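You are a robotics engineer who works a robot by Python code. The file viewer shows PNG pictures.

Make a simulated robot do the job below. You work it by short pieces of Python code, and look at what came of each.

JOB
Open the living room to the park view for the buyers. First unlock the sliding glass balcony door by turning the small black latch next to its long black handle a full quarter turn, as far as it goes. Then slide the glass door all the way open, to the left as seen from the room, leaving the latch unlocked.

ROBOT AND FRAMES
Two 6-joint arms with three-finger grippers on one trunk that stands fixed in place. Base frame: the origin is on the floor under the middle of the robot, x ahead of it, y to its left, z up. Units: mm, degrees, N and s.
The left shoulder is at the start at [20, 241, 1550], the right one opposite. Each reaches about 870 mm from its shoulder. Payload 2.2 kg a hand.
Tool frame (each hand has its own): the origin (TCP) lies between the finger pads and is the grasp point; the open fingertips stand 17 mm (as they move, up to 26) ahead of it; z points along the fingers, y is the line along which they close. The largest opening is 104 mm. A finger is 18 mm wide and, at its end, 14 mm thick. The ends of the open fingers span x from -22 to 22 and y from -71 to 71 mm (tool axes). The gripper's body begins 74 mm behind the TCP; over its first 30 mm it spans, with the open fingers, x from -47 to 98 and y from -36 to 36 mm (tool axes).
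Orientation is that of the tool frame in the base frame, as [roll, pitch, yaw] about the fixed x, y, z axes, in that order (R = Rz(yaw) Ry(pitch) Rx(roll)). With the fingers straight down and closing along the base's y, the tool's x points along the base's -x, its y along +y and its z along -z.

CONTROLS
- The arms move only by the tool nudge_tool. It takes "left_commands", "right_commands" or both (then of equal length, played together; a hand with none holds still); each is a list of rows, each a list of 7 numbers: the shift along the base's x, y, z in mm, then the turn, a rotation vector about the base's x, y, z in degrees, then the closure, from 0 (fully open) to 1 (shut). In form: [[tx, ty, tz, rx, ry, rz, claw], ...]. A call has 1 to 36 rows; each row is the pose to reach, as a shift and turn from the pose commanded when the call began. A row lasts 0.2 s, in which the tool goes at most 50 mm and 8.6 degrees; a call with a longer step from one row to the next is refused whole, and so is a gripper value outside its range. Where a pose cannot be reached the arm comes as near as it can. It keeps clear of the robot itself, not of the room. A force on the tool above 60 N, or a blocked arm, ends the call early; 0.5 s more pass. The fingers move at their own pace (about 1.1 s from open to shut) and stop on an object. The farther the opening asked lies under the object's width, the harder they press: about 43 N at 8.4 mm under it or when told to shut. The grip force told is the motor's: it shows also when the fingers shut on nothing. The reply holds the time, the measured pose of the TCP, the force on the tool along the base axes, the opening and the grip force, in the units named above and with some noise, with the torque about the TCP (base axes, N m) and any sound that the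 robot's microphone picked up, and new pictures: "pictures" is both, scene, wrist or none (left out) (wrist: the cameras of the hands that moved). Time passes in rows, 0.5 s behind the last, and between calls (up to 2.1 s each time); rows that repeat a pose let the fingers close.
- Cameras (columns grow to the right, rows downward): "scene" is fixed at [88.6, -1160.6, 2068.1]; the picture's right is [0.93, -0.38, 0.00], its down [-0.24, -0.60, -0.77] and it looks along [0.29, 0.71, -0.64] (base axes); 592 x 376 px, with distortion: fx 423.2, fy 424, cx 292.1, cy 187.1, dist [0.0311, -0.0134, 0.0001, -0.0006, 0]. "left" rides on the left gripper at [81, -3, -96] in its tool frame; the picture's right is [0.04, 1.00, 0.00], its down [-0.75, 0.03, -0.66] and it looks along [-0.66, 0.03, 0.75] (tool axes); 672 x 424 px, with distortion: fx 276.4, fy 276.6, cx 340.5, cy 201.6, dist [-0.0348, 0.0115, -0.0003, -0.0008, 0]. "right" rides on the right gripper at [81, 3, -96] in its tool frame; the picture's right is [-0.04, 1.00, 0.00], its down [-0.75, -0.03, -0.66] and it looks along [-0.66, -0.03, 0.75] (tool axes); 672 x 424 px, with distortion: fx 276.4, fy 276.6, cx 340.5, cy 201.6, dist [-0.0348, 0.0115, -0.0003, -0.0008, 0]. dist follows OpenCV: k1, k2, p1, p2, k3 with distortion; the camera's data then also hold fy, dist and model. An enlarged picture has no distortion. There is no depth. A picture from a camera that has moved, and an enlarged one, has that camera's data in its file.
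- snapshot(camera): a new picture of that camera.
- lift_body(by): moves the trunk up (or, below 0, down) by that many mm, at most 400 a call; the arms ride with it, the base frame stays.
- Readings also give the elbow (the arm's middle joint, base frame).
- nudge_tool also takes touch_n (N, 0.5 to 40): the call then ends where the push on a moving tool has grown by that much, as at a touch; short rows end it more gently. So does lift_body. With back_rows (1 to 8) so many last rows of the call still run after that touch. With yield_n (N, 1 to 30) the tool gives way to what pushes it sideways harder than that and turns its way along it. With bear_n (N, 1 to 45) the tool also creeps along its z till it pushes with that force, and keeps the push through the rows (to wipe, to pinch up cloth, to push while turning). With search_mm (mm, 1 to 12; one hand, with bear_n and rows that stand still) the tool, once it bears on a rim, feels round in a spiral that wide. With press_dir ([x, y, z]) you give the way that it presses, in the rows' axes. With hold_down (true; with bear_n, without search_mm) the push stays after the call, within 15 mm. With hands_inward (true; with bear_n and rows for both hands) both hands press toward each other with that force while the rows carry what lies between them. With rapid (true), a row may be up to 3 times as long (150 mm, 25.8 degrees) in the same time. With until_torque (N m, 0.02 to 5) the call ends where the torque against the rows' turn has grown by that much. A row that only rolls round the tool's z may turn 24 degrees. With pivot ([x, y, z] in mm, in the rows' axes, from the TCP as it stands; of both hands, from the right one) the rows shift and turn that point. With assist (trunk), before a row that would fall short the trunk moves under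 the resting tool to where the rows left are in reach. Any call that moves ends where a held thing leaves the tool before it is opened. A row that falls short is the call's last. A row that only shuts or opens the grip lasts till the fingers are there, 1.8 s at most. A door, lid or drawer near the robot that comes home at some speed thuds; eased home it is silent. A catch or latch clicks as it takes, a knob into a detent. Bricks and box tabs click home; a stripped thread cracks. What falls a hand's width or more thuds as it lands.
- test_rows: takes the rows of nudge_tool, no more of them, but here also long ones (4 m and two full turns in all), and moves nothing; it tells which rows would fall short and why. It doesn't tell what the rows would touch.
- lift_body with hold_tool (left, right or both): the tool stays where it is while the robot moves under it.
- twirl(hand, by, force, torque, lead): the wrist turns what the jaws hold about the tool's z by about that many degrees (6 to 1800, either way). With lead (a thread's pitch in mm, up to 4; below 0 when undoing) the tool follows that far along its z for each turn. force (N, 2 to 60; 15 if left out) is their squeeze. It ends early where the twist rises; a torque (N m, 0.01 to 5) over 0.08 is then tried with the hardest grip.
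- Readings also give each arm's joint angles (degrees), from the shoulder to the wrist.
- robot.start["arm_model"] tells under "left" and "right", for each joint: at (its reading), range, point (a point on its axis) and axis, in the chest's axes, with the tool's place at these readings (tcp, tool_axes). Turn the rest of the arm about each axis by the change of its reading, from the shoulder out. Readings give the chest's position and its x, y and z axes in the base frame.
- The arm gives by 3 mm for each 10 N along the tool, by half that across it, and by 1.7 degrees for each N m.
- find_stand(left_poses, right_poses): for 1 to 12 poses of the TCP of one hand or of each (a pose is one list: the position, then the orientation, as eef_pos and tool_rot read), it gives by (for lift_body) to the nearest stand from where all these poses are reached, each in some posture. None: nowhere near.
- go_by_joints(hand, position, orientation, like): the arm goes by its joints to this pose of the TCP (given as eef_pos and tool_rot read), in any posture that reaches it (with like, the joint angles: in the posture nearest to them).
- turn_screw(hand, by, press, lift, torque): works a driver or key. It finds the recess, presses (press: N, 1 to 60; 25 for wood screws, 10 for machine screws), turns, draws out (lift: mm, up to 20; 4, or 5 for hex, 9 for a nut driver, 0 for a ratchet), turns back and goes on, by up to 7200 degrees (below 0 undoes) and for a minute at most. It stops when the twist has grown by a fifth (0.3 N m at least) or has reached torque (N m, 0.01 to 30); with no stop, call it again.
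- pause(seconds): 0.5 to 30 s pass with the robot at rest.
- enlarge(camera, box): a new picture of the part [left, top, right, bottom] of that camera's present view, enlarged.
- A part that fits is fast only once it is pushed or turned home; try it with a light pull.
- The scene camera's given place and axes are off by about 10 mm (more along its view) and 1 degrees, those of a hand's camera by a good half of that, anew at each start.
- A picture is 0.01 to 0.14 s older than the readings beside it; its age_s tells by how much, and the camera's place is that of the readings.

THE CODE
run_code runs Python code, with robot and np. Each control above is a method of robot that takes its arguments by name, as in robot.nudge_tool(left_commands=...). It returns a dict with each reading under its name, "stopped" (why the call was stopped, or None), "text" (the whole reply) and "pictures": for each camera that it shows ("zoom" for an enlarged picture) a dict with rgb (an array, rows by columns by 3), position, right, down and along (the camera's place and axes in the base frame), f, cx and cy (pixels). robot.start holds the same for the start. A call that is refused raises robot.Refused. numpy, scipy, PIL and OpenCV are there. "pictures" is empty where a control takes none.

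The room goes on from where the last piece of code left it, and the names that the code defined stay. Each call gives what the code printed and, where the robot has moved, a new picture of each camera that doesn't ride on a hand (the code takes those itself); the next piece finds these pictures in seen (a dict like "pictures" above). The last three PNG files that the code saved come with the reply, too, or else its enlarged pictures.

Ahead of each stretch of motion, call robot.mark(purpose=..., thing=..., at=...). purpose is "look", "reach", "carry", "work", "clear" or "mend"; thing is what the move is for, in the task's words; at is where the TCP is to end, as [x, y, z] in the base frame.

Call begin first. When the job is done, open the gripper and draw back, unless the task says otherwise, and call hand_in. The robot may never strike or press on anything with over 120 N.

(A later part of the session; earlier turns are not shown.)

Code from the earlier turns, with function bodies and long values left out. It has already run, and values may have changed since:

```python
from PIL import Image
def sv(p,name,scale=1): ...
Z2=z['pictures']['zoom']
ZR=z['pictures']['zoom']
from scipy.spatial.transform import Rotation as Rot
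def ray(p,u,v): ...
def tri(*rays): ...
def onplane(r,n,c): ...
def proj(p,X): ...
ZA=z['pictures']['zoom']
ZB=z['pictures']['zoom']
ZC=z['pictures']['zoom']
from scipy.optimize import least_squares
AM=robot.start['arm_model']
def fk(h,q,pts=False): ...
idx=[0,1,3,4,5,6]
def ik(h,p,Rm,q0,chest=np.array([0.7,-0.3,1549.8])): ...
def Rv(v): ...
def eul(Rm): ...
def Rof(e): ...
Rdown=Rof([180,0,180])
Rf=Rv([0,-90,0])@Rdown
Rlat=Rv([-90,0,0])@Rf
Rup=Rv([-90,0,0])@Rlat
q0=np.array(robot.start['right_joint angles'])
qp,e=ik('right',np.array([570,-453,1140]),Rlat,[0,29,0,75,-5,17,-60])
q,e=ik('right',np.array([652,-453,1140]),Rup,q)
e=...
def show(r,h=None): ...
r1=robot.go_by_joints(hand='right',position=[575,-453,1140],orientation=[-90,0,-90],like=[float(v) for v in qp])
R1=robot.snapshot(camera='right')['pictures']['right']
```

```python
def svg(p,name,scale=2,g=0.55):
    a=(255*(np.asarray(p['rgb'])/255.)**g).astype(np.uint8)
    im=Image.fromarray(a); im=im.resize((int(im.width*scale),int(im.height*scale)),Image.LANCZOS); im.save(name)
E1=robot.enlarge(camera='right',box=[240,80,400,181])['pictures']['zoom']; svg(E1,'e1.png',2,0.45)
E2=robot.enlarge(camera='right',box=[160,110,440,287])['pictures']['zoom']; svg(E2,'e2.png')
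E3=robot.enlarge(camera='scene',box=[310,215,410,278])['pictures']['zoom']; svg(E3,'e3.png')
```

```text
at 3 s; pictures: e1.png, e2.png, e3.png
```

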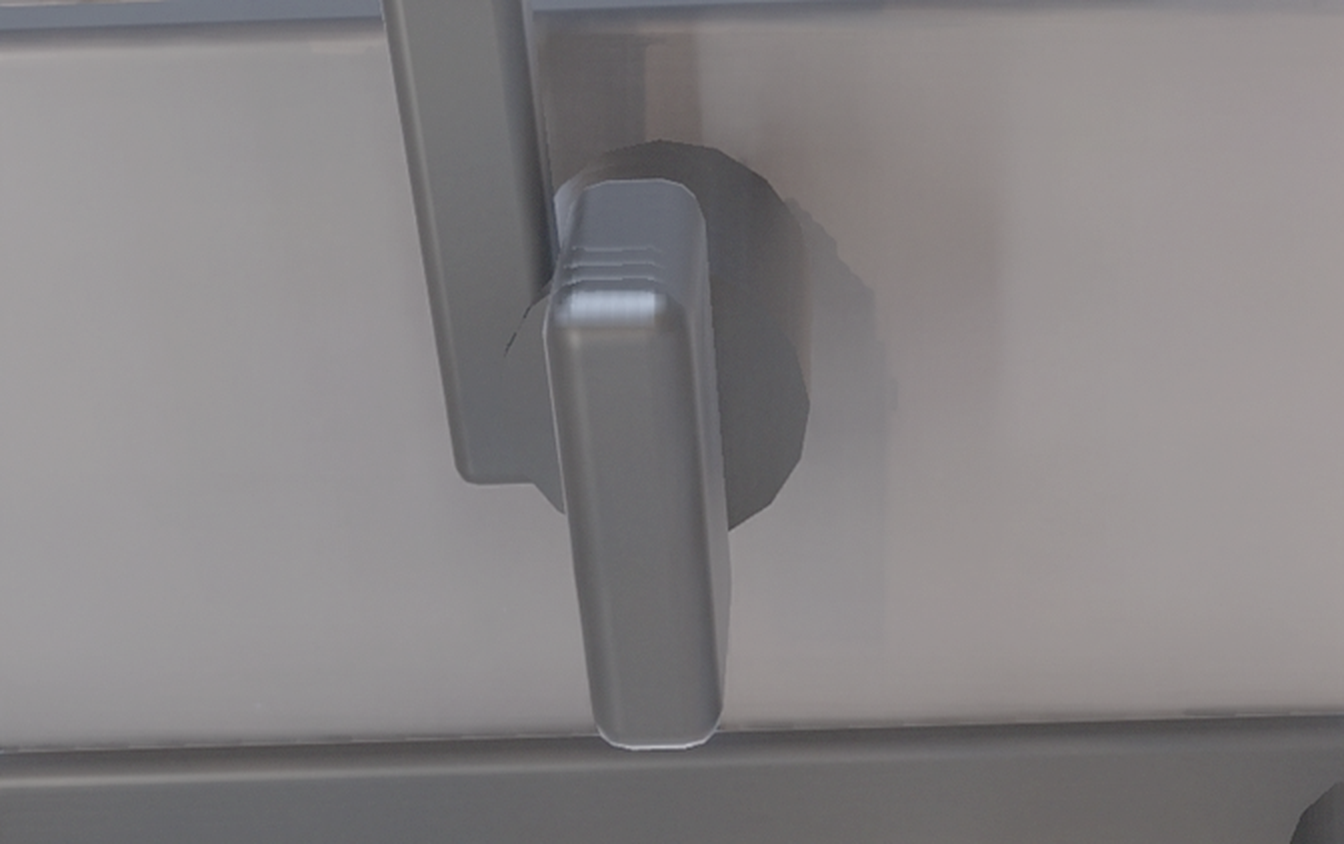

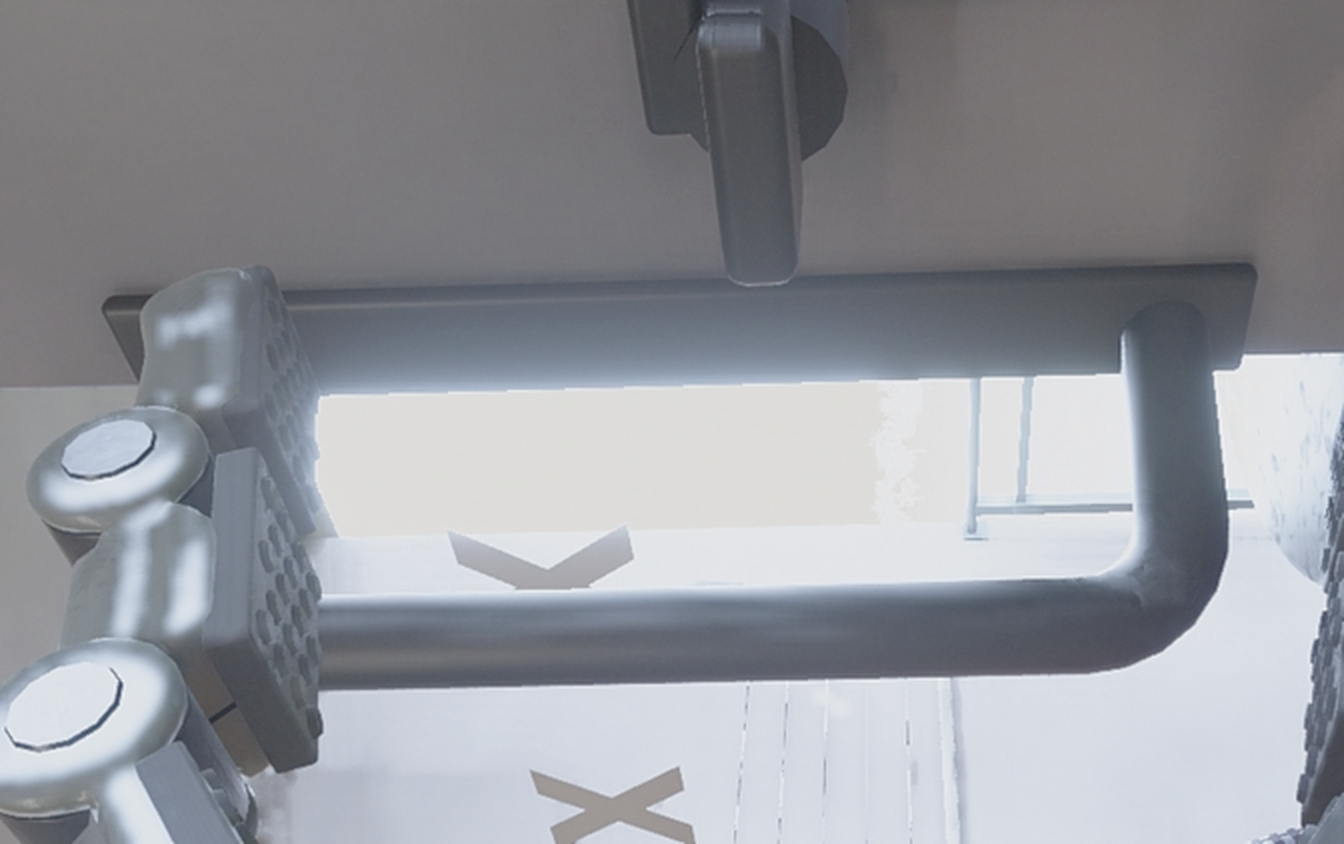

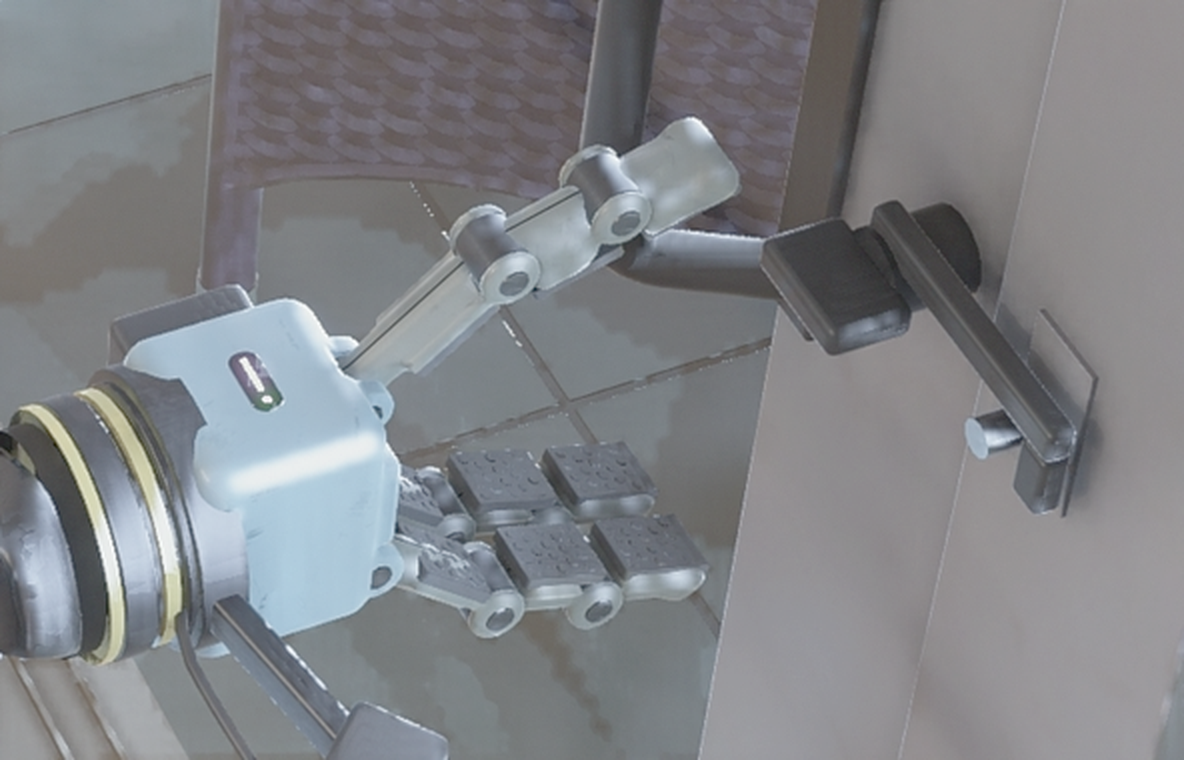

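```python
def r2(p,u,v): return ray(p,(u+.5)/2-.5,(v+.5)/2-.5)
obs={'tabR':[(E1,615,305),(Z2,440,365),(ZR,290,800)],'tabL':[(E1,662,750),(Z2,348,248),(ZR,555,800)],
'tabRrear':[(E1,635,180),(Z2,541,338)],'plateLR':[(E2,1255,275),(ZR,365,268),(Z2,408,366)],'plateLL':[(E2,1241,368),(ZR,490,262)],
'plateUR':[(E2,104,310),(ZB,1005,357)]}
for k,o in obs.items():
    print(k,tri(*[r2(*a) for a in o]), tri(*[r2(*a) for a in o[:2]]))
Rt=Rof(r1['right_tool_rot']);T=np.array(r1['right_eef_pos'])
for pt in [(22,52,17),(-22,52,17),(9,-52,17),(9,-66,17),(-9,-66,17)]:
    X=T+Rt@np.array(pt);print(pt,proj(E3,X)*2,proj(R1,X)*2,proj(E2,X)*2)
# bar axis: intersect in the xy plane
def xy(rs):
    A=[];b=[]
    for o,d in rs:
        n=np.array([-d[1],d[0]]);n/=np.linalg.norm(n);A.append(n);b.append(n@o[:2])
    A=np.array(A);b=np.array(b);X=np.linalg.lstsq(A,b,rcond=None)[0];return X,A@X-b
print(xy([r2(E2,700,635),r2(ZR,1012,650),r2(Z2,151,50)]))
print(tri(r2(E2,1185,625),r2(ZR,740,280),r2(Z2,128,235)))
print('dia',np.linalg.norm(onplane(r2(E2,700,588),[.7,.7,0],.7*(650-368))-onplane(r2(E2,700,682),[.7,.7,0],.7*(650-368))))
```

```text
tabR (array([ 639. , -472.6, 1148.8]), [10.8, 5.9, 7.2]) (array([ 638.2, -472.4, 1153.6]), [7.7, 7.7])
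tabL (array([ 636.2, -438.7, 1148.8]), [12.1, 8.8, 6.4]) (array([ 635.3, -439. , 1153.2]), [10.0, 10.0])
tabRrear (array([ 659.6, -473.2, 1153.3]), [7.7, 7.7]) (array([ 659.6, -473.2, 1153.3]), [7.7, 7.7])
plateLR (array([ 685.4, -404.2, 1063.1]), [12.3, 6.0, 7.3]) (array([ 564.4, -473.6, 1104.3]), [4.4, 4.4])
plateLL (array([ 598.1, -437.4, 1092.5]), [4.6, 4.6]) (array([ 598.1, -437.4, 1092.5]), [4.6, 4.6])
plateUR (array([ 673.7, -412.1, 1276.2]), [9.4, 9.4]) (array([ 673.7, -412.1, 1276.2]), [9.4, 9.4])
(22, 52, 17) [624.  555.8] [909.5 257.5] [1409.2   91.2]
(-22, 52, 17) [539.8 432.7] [873.4 404.7] [1321.7  440.1]
(9, -52, 17) [644.7 232.2] [468.8 322.2] [364.8 245.2]
(9, -66, 17) [651.3 191.2] [413.1 324.3] [231.5 249.8]
(-9, -66, 17) [614.2 141.2] [437.  381.3] [289.1 384.9]
(array([ 642.4, -359.1]), array([-10.9,   3.1,   7.9]))
(array([ 633. , -372.5, 1084.6]), [14.1, 8.4, 9.0])
dia 17.07435431982276
at 3 s; pictures: none, as the robot has not moved
```

```python
F1=robot.enlarge(camera='right',box=[170,145,270,208])['pictures']['zoom']; svg(F1,'f1.png')
F2=robot.enlarge(camera='right',box=[420,120,520,183])['pictures']['zoom']; svg(F2,'f2.png')
F3=robot.enlarge(camera='right',box=[0,0,672,424])['pictures']['zoom']; svg(F3,'f3.png')
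```

```text
at 3 s; pictures: f1.png, f2.png, f3.png
```

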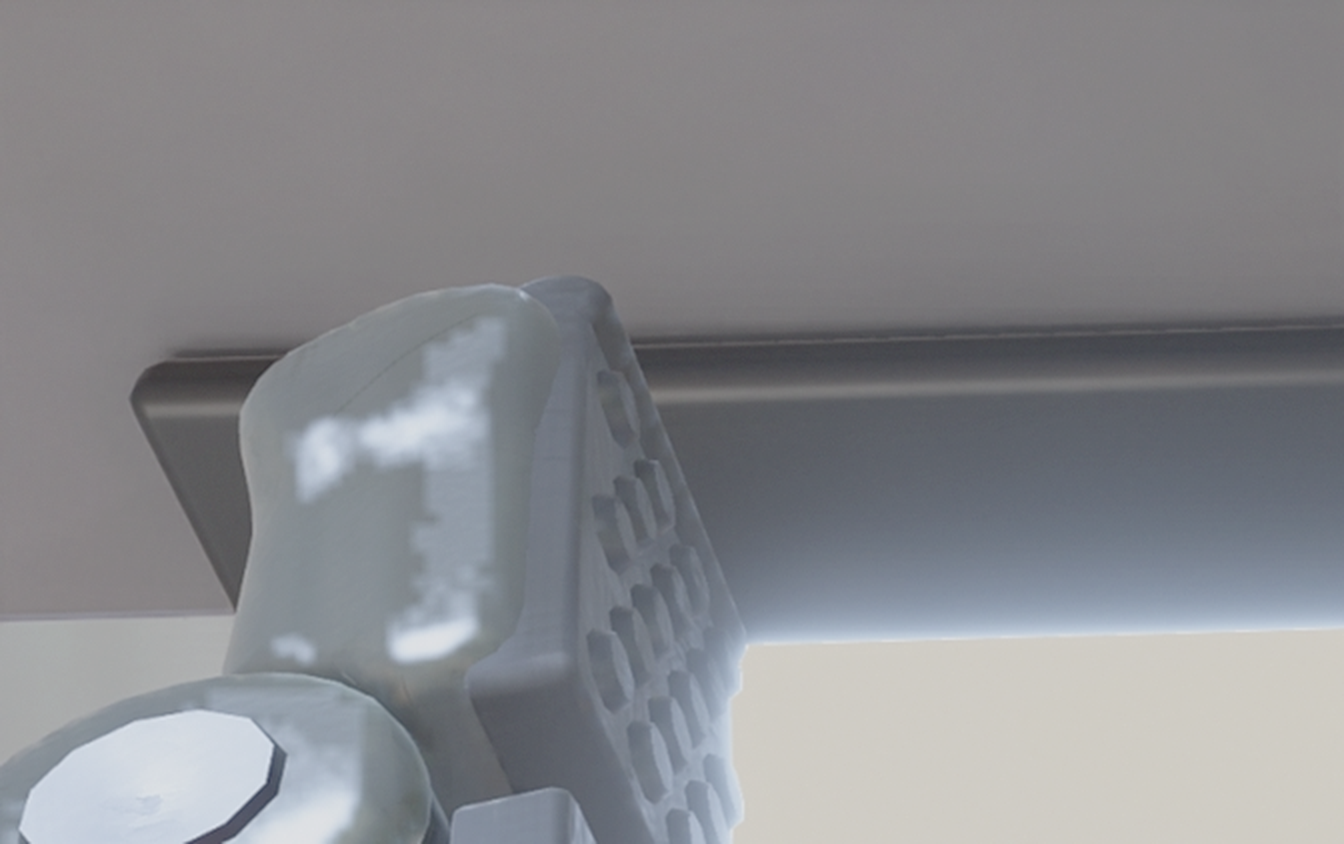

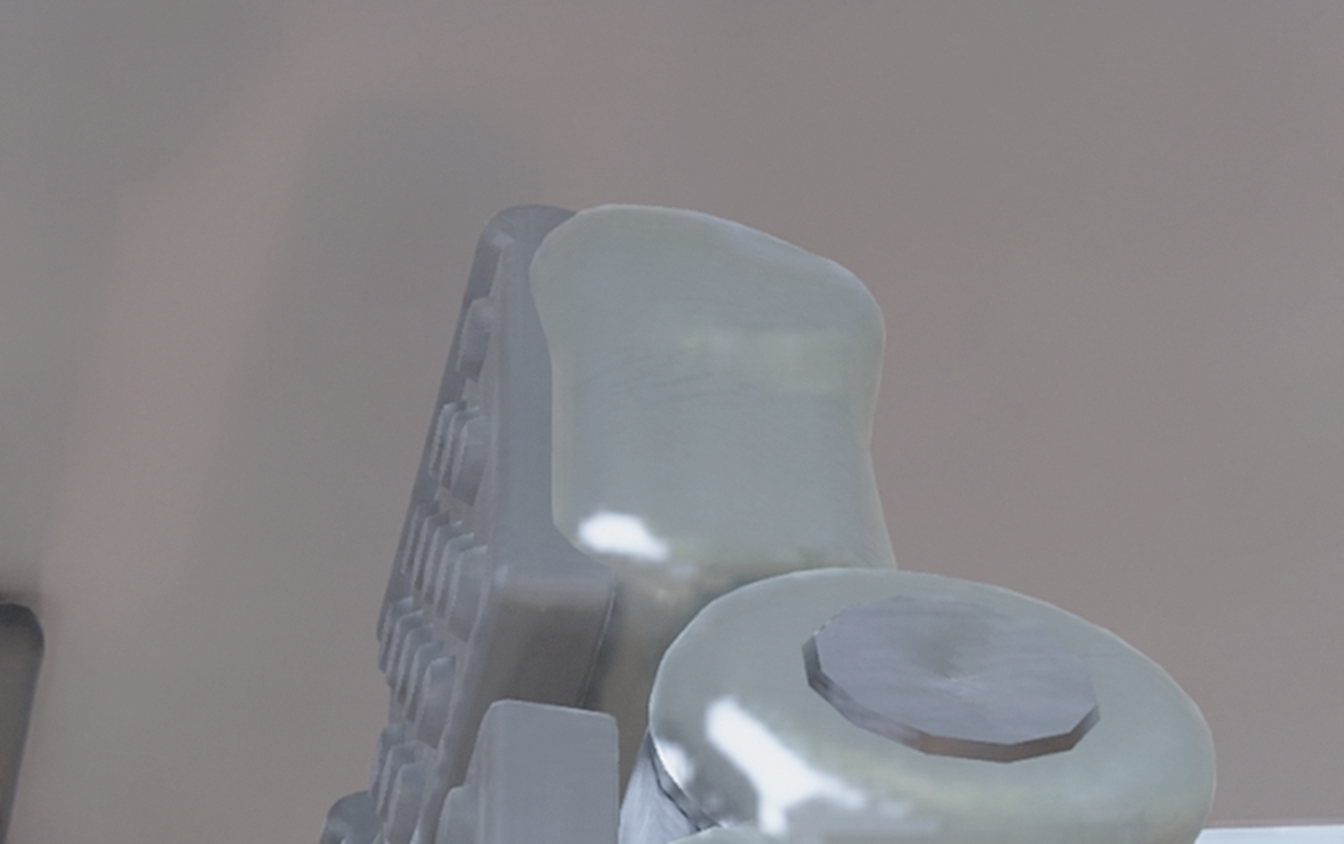

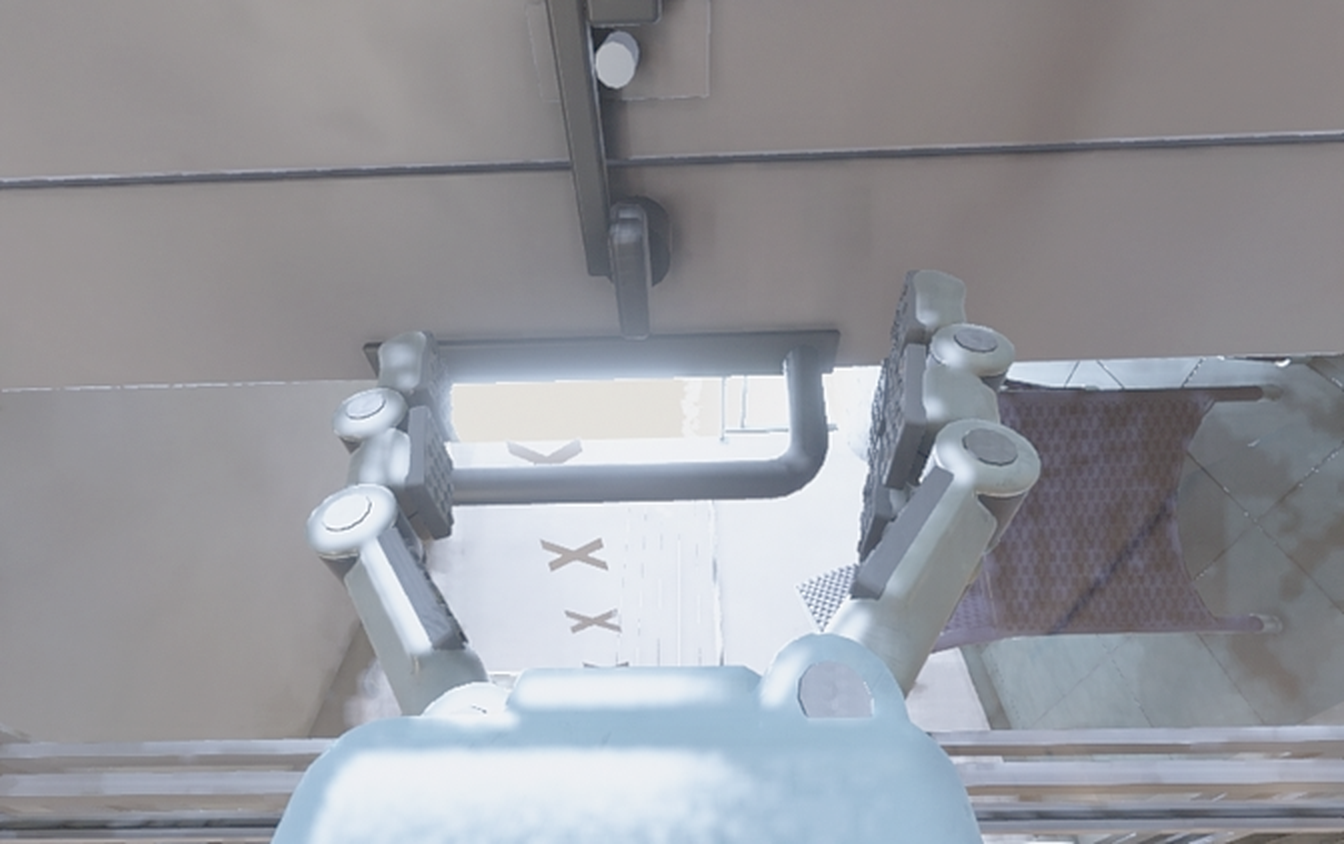

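```python
T0=np.array(robot.start['right_eef_pos']);Rt0=Rof(robot.start['right_tool_rot'])
TL=np.array(robot.start['left_eef_pos']);RtL=Rof(robot.start['left_tool_rot'])
def corr(p,c):
    A=np.array([p['right'],p['down'],p['along']]).T
    A2=A@Rv(c[3:6]); d=dict(p); d['position']=np.array(p['position'])+A@c[:3]
    d['right'],d['down'],d['along']=A2.T; return d
SC=[id(x) for x in (Z2,ZA,ZB,E3)]
names=['tabR','tabL','tabRrear','plateLR','plateLL','plateUR','pin']
obs['pin']=[(F3,615,63),(Z2,631,495)]
obs['plateUR']=[(E2,104,310),(ZB,1004,358)]
init={'tabR':[640,-472,1150],'tabL':[640,-438,1150],'tabRrear':[660,-472,1150],'plateLR':[685,-404,1063],'plateLL':[685,-380,1063],'plateUR':[685,-404,1280],'pin':[660,-520,1150]}
lines={'seam':[(ZC,292,165),(ZC,465,720),(F3,10,184),(F3,1334,137),(Z2,729,2),(Z2,565,755),(ZB,1157,5),(ZB,1012,745)],
 'edge':[(ZC,366,161),(ZC,511,462),(ZR,352,2),(ZR,471,256),(F3,10,389),(F3,1334,352),(Z2,290,757),(Z2,360,345),(ZB,1051,5),(ZB,919,755)],
 'bar':[(E2,700,635),(E2,340,642),(E2,1050,626),(ZR,1012,650),(Z2,152,50),(ZB,897,420)]}
def unpack(x):
    return x[:6],x[6:12],x[12:16],dict(zip(names,x[16:16+3*len(names)].reshape(-1,3))),dict(zip(lines,x[16+3*len(names):].reshape(-1,2)))
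def res(x,verbose=False):
    cs,cr,(yp,zp,yr,zr),P,Ls=unpack(x);out=[]
    def C(p): return corr(p,cs if id(p) in SC else cr)
    def pt(p,u,v,X,sig):
        o,d=r2(C(p),u,v);w=X-o;e=w-(w@d)*d
        if verbose: print(u,v,e)
        out.extend(e/sig)
    W=lambda a:T+Rt@np.array(a)
    for p,u,v,a in [(F1,605,280,(9,-yp,zp)),(F1,572,665,(9,-yr,zr)),(F1,748,640,(-9,-yp,zp)),(F2,492,210,(22,yp,zp)),(F2,500,575,(22,yr,zr)),(F2,377,635,(4,yp,zp)),
        (E3,708,565,(22,yp,zp)),(E3,675,514,(4,yp,zp)),(E3,655,490,(-4,yp,zp)),(E3,623,442,(-22,yp,zp)),(E3,541,448,(-22,yr,zr)),(E3,590,522,(4,yr,zr))]:
        pt(p,u,v,W(a),.6)
    for u,v,a in [(519,612,(22,yp,zp)),(584,601,(-22,yp,zp))]: pt(ZA,u,v,TL+RtL@np.array(a),2)
    for k in names:
        for p,u,v in obs[k]: pt(p,u,v,P[k],1.5 if p is ZR else .8)
    for k in lines:
        for p,u,v in lines[k]:
            o,d=r2(C(p),u,v);n=np.array([-d[1],d[0]]);n/=np.linalg.norm(n);e=n@(Ls[k]-o[:2])
            if verbose: print(k,u,v,round(e,1))
            out.append(e/(1.5 if (p is ZR or p is ZC) else .8))
    out.extend(cs/[10,10,15,1,1,1]);out.extend(cr/[5,5,7,.6,.6,.6]);out.append((zp-17)/1.);out.append((yr-52)/2)
    out.append((P['tabR'][0]-P['tabL'][0])/1);out.append((P['plateLR'][0]-P['plateLL'][0])/1);out.extend((P['plateLR']-P['plateUR'])[:2]/1)
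    return np.array(out)
x0=np.r_[np.zeros(12),57,17,52,-5,np.array([init[k] for k in names]).ravel(),690,-480,690,-385,640,-370]
sol=least_squares(res,x0);np.set_printoptions(precision=2)
print(sol.cost,unpack(sol.x));res(sol.x,True)
print(unpack(np.sqrt(np.diag(np.linalg.inv(sol.jac.T@sol.jac)))))
```

```text
30.671219196380072 (array([ 0.2 ,  8.36,  9.68,  0.15, -0.92,  0.02]), array([ 3.88, -1.57, -5.05, -0.31,  0.29, -0.18]), array([59.2 , 16.09, 51.94, -7.84]), {'tabR': array([ 618.24, -474.95, 1150.37]), 'tabL': array([ 617.94, -441.2 , 1149.76]), 'tabRrear': array([ 638.89, -475.44, 1150.26]), 'plateLR': array([ 658.5 , -412.2 , 1071.38]), 'plateLL': array([ 658.53, -391.59, 1070.63]), 'plateUR': array([ 658.38, -412.15, 1268.44]), 'pin': array([ 634.04, -513.8 , 1150.12])}, {'seam': array([ 660.72, -481.7 ]), 'edge': array([ 661.42, -392.95]), 'bar': array([ 618.24, -369.81])})
605 280 [ 0.1  -0.17  0.02]
572 665 [-0.19  0.24  0.  ]
748 640 [ 0.04  0.02 -0.11]
492 210 [ 0.17 -0.3   0.02]
500 575 [-0.16  0.19 -0.06]
377 635 [ 0.21 -0.31 -0.01]
708 565 [-0.06 -0.03 -0.05]
675 514 [-0.52  0.32 -0.04]
655 490 [ 0.35 -0.45 -0.14]
623 442 [0.   0.17 0.13]
541 448 [ 0.15 -0.14 -0.03]
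590 522 [ 0.2  -0.02  0.08]
519 612 [ 0.29 -0.49 -0.66]
584 601 [-0.49  0.38  0.32]
615 305 [-0.18  0.36  0.17]
440 365 [-0.01 -0.43 -0.33]
290 800 [-0.02  0.27  0.58]
662 750 [ 0.38 -0.5  -0.28]
348 248 [-0.25  0.65  0.37]
555 800 [ 0.23 -0.53 -0.33]
635 180 [-0.06  0.14  0.07]
541 338 [ 0.06 -0.14 -0.07]
1255 275 [ 0.14 -0.27 -0.12]
365 268 [-0.12  0.39  0.26]
408 366 [-0.17  0.19  0.05]
1241 368 [-0.08  0.09 -0.03]
490 262 [ 0.23 -0.33  0.1 ]
104 310 [ 0.21 -0.21 -0.08]
1004 358 [-0.13  0.18  0.08]
615 63 [-0.    0.01  0.01]
631 495 [ 0.   -0.01 -0.01]
seam 292 165 0.2
seam 465 720 0.6
seam 10 184 0.0
seam 1334 137 -0.3
seam 729 2 -0.6
seam 565 755 -1.8
seam 1157 5 -1.8
seam 1012 745 4.2
edge 366 161 0.5
edge 511 462 -1.0
edge 352 2 -1.0
edge 471 256 -0.7
edge 10 389 0.7
edge 1334 352 0.2
edge 290 757 -0.5
edge 360 345 -0.4
edge 1051 5 1.9
edge 919 755 -1.3
bar 700 635 -0.1
bar 340 642 0.2
bar 1050 626 -0.0
bar 1012 650 -0.1
bar 152 50 -0.0
bar 897 420 -0.0
(array([3.52, 7.12, 5.76, 0.28, 0.14, 0.14]), array([0.52, 1.01, 1.71, 0.22, 0.16, 0.07]), array([0.8 , 0.79, 0.79, 0.96]), {'tabR': array([1.27, 0.93, 0.71]), 'tabL': array([1.26, 0.99, 0.71]), 'tabRrear': array([1.42, 1.04, 0.77]), 'plateLR': array([1.3 , 1.05, 0.91]), 'plateLL': array([1.63, 1.52, 0.94]), 'plateUR': array([1.29, 1.11, 1.21]), 'pin': array([1.45, 1.07, 0.77])}, {'seam': array([1.54, 1.21]), 'edge': array([1.88, 1.71]), 'bar': array([3.03, 3.57])})
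at 3 s; pictures: none, as the robot has not moved
```

```python
lines['seam']=lines['seam'][:-1]
sol=least_squares(res,sol.x);cs,cr,_,P,Ls=unpack(sol.x);print(sol.cost,P,Ls)
c=(P['tabR']+P['tabL'])/2
goal=np.array([c[0]-8,c[1],c[2]]);print(goal)
cmdR=np.array([575,-453,1140.])
d=goal-cmdR
rows=[]
for fx,fl,cl in [(.1,.3,.3),(.28,.65,.55),(.5,.9,.7),(.72,1,.7),(.9,1,.7),(1,1,.7)]:
    rows.append([d[0]*fx,d[1]*fl,d[2]*fl,0,0,0,cl])
robot.mark(purpose='reach',thing='small black latch',at=goal.tolist())
r=robot.nudge_tool(right_commands=rows,touch_n=8,pictures='wrist');show(r,'right');cmdR=goal.copy()
R2=r['pictures']['right']
G1=robot.enlarge(camera='right',box=[220,90,460,242])['pictures']['zoom']; svg(G1,'g1.png')
G2=robot.enlarge(camera='scene',box=[330,210,420,267])['pictures']['zoom']; svg(G2,'g2.png')
for k in ['tabR','tabL','tabRrear']: print(k,proj(corr(G1,cr),P[k])*2)
```

```text
9.72461028227204 {'tabR': array([ 618.45, -474.84, 1150.43]), 'tabL': array([ 618.15, -441.04, 1149.82]), 'tabRrear': array([ 639.18, -475.35, 1150.33]), 'plateLR': array([ 658.9 , -412.01, 1071.16]), 'plateLL': array([ 658.94, -391.29, 1070.47]), 'plateUR': array([ 658.7 , -411.81, 1268.91]), 'pin': array([ 634.31, -513.79, 1150.21])} {'seam': array([ 657.92, -482.63]), 'edge': array([ 662.3 , -392.31]), 'bar': array([ 618.22, -369.79])}
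[ 610.3  -457.94 1150.12]
stopped None
time 5.3
right_eef_pos [609.9, -458.0, 1149.5]
right_tool_rot [-90.2, -0.1, -90.1]
right_wrist_force [-0.3, -0.2, -0.1]
right_torque [-0.02, -0.01, 0.04]
right_grip_width 31.1
right_grasp_force 0.0
right_joint angles [9.8, 25.3, 0.0, 64.7, -14.9, 16.7, -50.9]
right_elbow [105.0, -387.0, 1248.5]
right joints allow a turn about the tool's z of [220.0, -120.0]
trunk travel left (down, up) [-742.0, 0.0]
chest position [0.8, -0.1, 1549.8]
tabR [609.26 402.04]
tabL [637.08 695.64]
tabRrear [615.72 275.1 ]
at 5 s; pictures: scene, g1.png, g2.png
```

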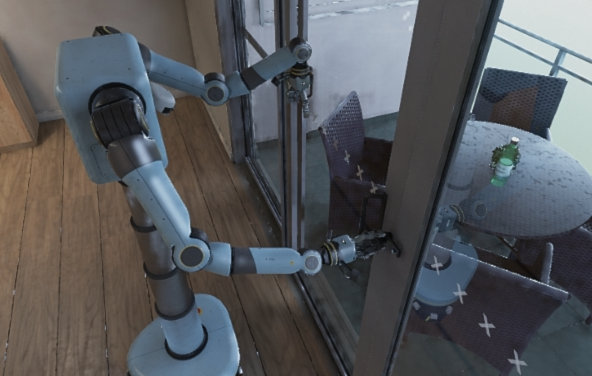

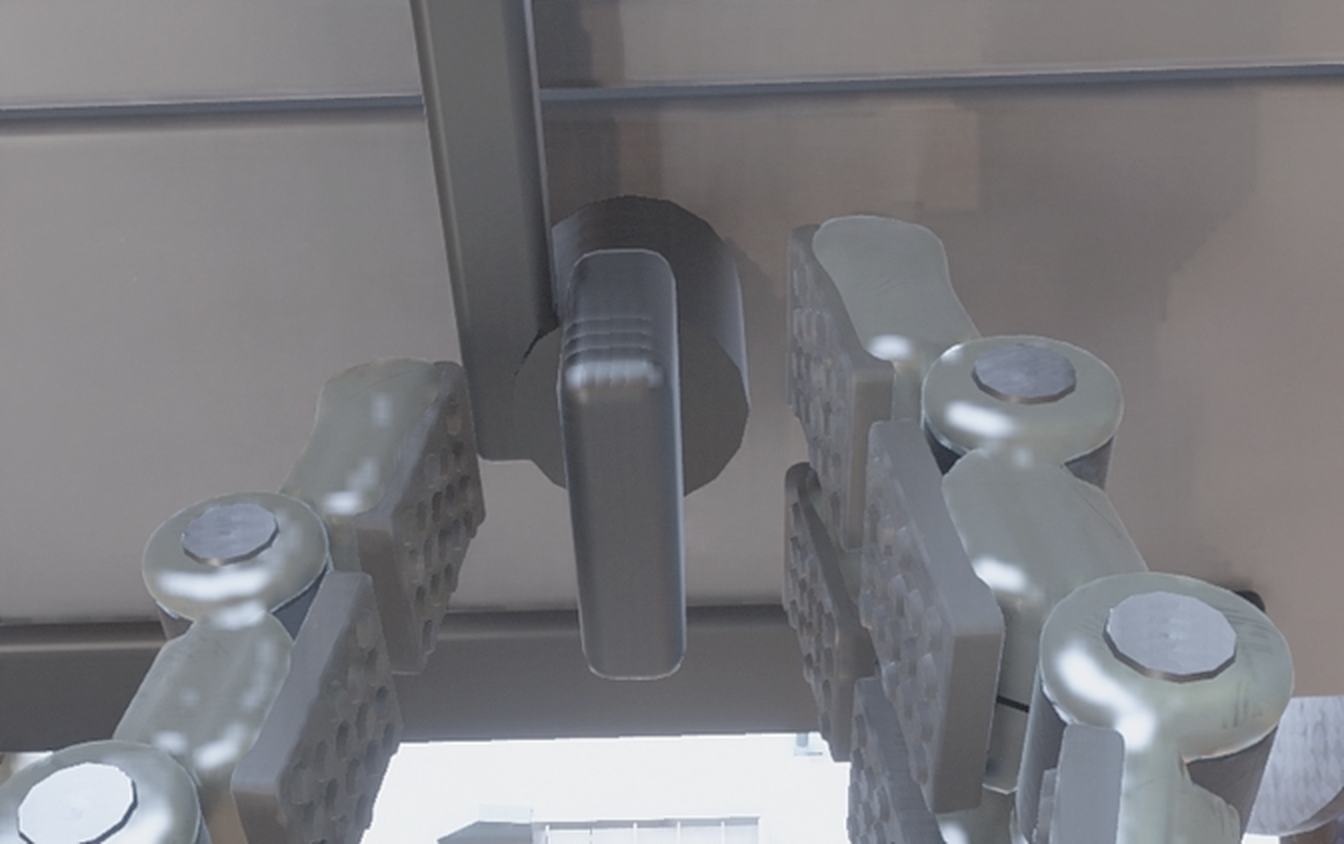

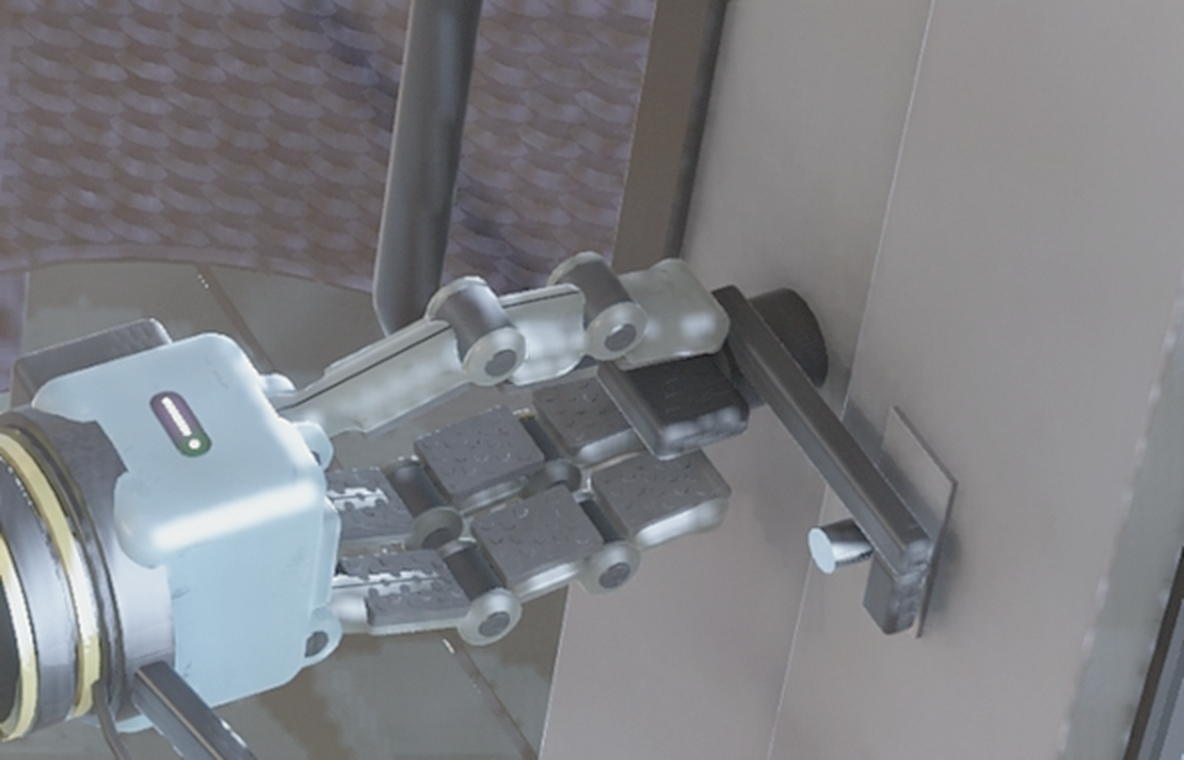

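```python
obs['tabR'].append((G1,612,372));obs['tabL'].append((G1,635,679));obs['tabRrear'].append((G1,620,250))
G3=robot.enlarge(camera='right',box=[0,0,672,424])['pictures']['zoom']; svg(G3,'g3.png')
sol=least_squares(res,sol.x);cs,cr,_,P,Ls=unpack(sol.x);print(sol.cost,cs,cr,P,Ls)
for k in P: print(k,proj(corr(G3,cr),P[k])*2)
print('bar',proj(corr(G3,cr),np.r_[Ls['bar'],1150])*2)
print('tip',tri(r2(corr(G1,cr),790,226),r2(corr(G2,cs),731,490)))
print('tip',tri(r2(corr(G1,cr),788,400),r2(corr(G2,cs),702,447)))
```

```text
16.216738622402328 [-5.    2.44  1.82 -0.08 -0.76  0.03] [ 4.3  -0.46 -7.11 -0.05  0.13 -0.2 ] {'tabR': array([ 618.39, -475.85, 1150.42]), 'tabL': array([ 618.02, -441.62, 1149.96]), 'tabRrear': array([ 639.14, -476.52, 1150.29]), 'plateLR': array([ 658.4 , -412.58, 1071.01]), 'plateLL': array([ 658.43, -391.73, 1070.33]), 'plateUR': array([ 658.16, -412.46, 1269.91]), 'pin': array([ 633.89, -514.62, 1150.34])} {'seam': array([ 657.61, -483.35]), 'edge': array([ 662.34, -392.33]), 'bar': array([ 618.04, -369.57])}
tabR [655.6  319.32]
tabL [665.08 424.55]
tabRrear [658.14 275.  ]
plateLR [884.94 400.01]
plateLL [875.27 439.92]
plateUR [352.25 416.5 ]
pin [646.32 124.32]
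bar [675.35 566.82]
tip (array([ 633.93, -481.85, 1134.54]), [0.5, 0.5])
tip (array([ 634.43, -465.65, 1133.84]), [1.6, 1.6])
at 5 s; pictures: g3.png
```

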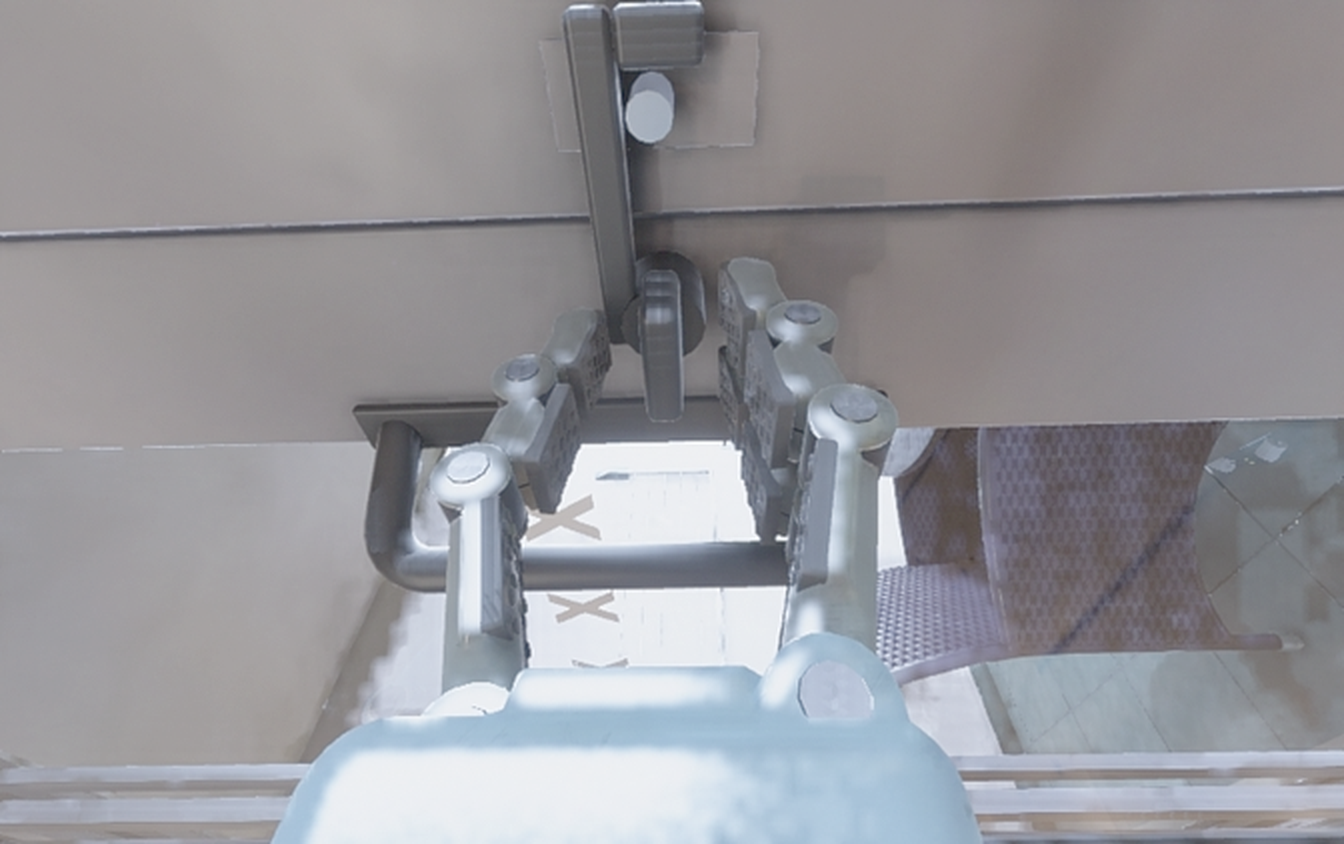

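```python
robot.mark(purpose='reach',thing='small black latch',at=[611,-459,1150.3])
r=robot.nudge_tool(right_commands=[[1,-1,.5,0,0,0,.85],[1,-1,.5,0,0,0,1]]);show(r,'right');cmdR+=[1,-1,.5]
H1=robot.enlarge(camera='right',box=[220,90,460,242])['pictures']['zoom']; svg(H1,'h1.png',1)
```

```text
stopped None
time 6.1
right_eef_pos [612.0, -459.0, 1150.7]
right_tool_rot [-90.3, 0.0, -90.1]
right_wrist_force [1.3, 0.5, -0.2]
right_torque [0.02, 0.03, 0.0]
right_grip_width 11.2
right_grasp_force 42.6
right_joint angles [10.1, 25.3, 0.0, 64.4, -15.4, 16.7, -50.4]
right_elbow [104.6, -387.6, 1250.9]
right joints allow a turn about the tool's z of [220.0, -120.0]
trunk travel left (down, up) [-742.0, 0.0]
chest position [0.9, -0.2, 1549.7]
at 6 s; pictures: scene, h1.png
```

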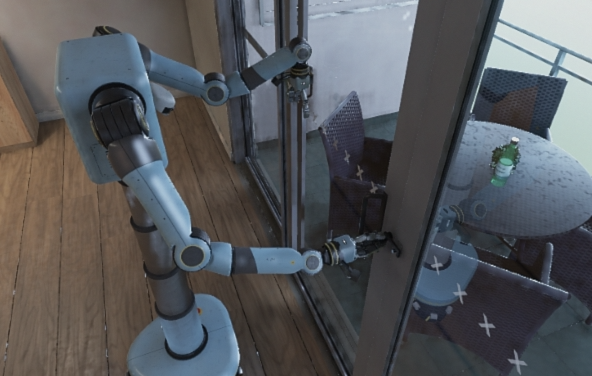

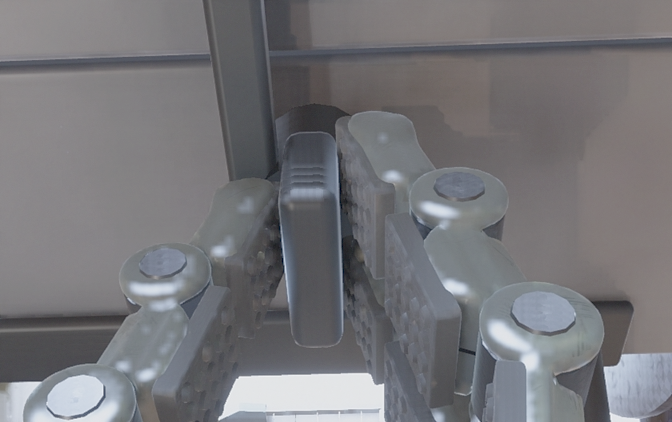

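```python
robot.mark(purpose='work',thing='small black latch',at=cmdR.tolist())
angs=[3,8,15,23,31,39,47,55,63,70,76,81,84,86.5,88.5,90,91.5,93,94.5,96]
r=robot.nudge_tool(right_commands=[[0,0,0,-a,0,0,1] for a in angs],until_torque=0.6);print(r['text'])
print('turned',np.degrees(Rot.from_matrix(Rof(r['right_tool_rot'])@Rlat.T).as_rotvec()))
H2=robot.enlarge(camera='right',box=[120,0,560,278])['pictures']['zoom']; svg(H2,'h2.png')
H3=robot.enlarge(camera='scene',box=[330,200,430,263])['pictures']['zoom']; svg(H3,'h3.png')
```

```text
time: 10.2
left_eef_pos: [614.3, 136.4, 1280.3]
left_tool_rot: [-180.0, -0.1, -179.9]
left_wrist_force: [-0.4, -0.5, 0.0]
left_torque: [0.01, -0.01, -0.02]
left_grip_width: 104.0
left_grasp_force: 0.0
left_joint angles: [55.8, -11.3, 0.0, 58.8, -7.0, -115.0, 6.4]
left_elbow: [313.9, 178.9, 1388.9]
right_eef_pos: [612.0, -459.1, 1150.8]
right_tool_rot: [114.0, -89.6, 66.3]
right_wrist_force: [1.0, 0.3, 0.0]
right_torque: [0.18, 0.0, 0.0]
right_grip_width: 11.2
right_grasp_force: 42.3
right_joint angles: [10.2, 25.4, 0.0, 64.2, -15.8, 17.2, -140.1]
right_elbow: [103.4, -388.9, 1248.0]
right joints allow a turn about the tool's z of: [310.0, -30.0]
trunk travel left (down, up): [-742.0, 0.0]
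chest position: [1.1, -0.3, 1549.8]
chest axes: [[1.0, -0.0003, 0.0001], [0.0003, 1.0, 0.0002], [-0.0001, -0.0002, 1.0]]
heard: click
stopped in row 19 (right hand): the torque grew by the amount asked; the commanded pose is now the measured one
turned [-90.37  -0.11   0.36]
at 10 s; pictures: scene, h2.png, h3.png
```

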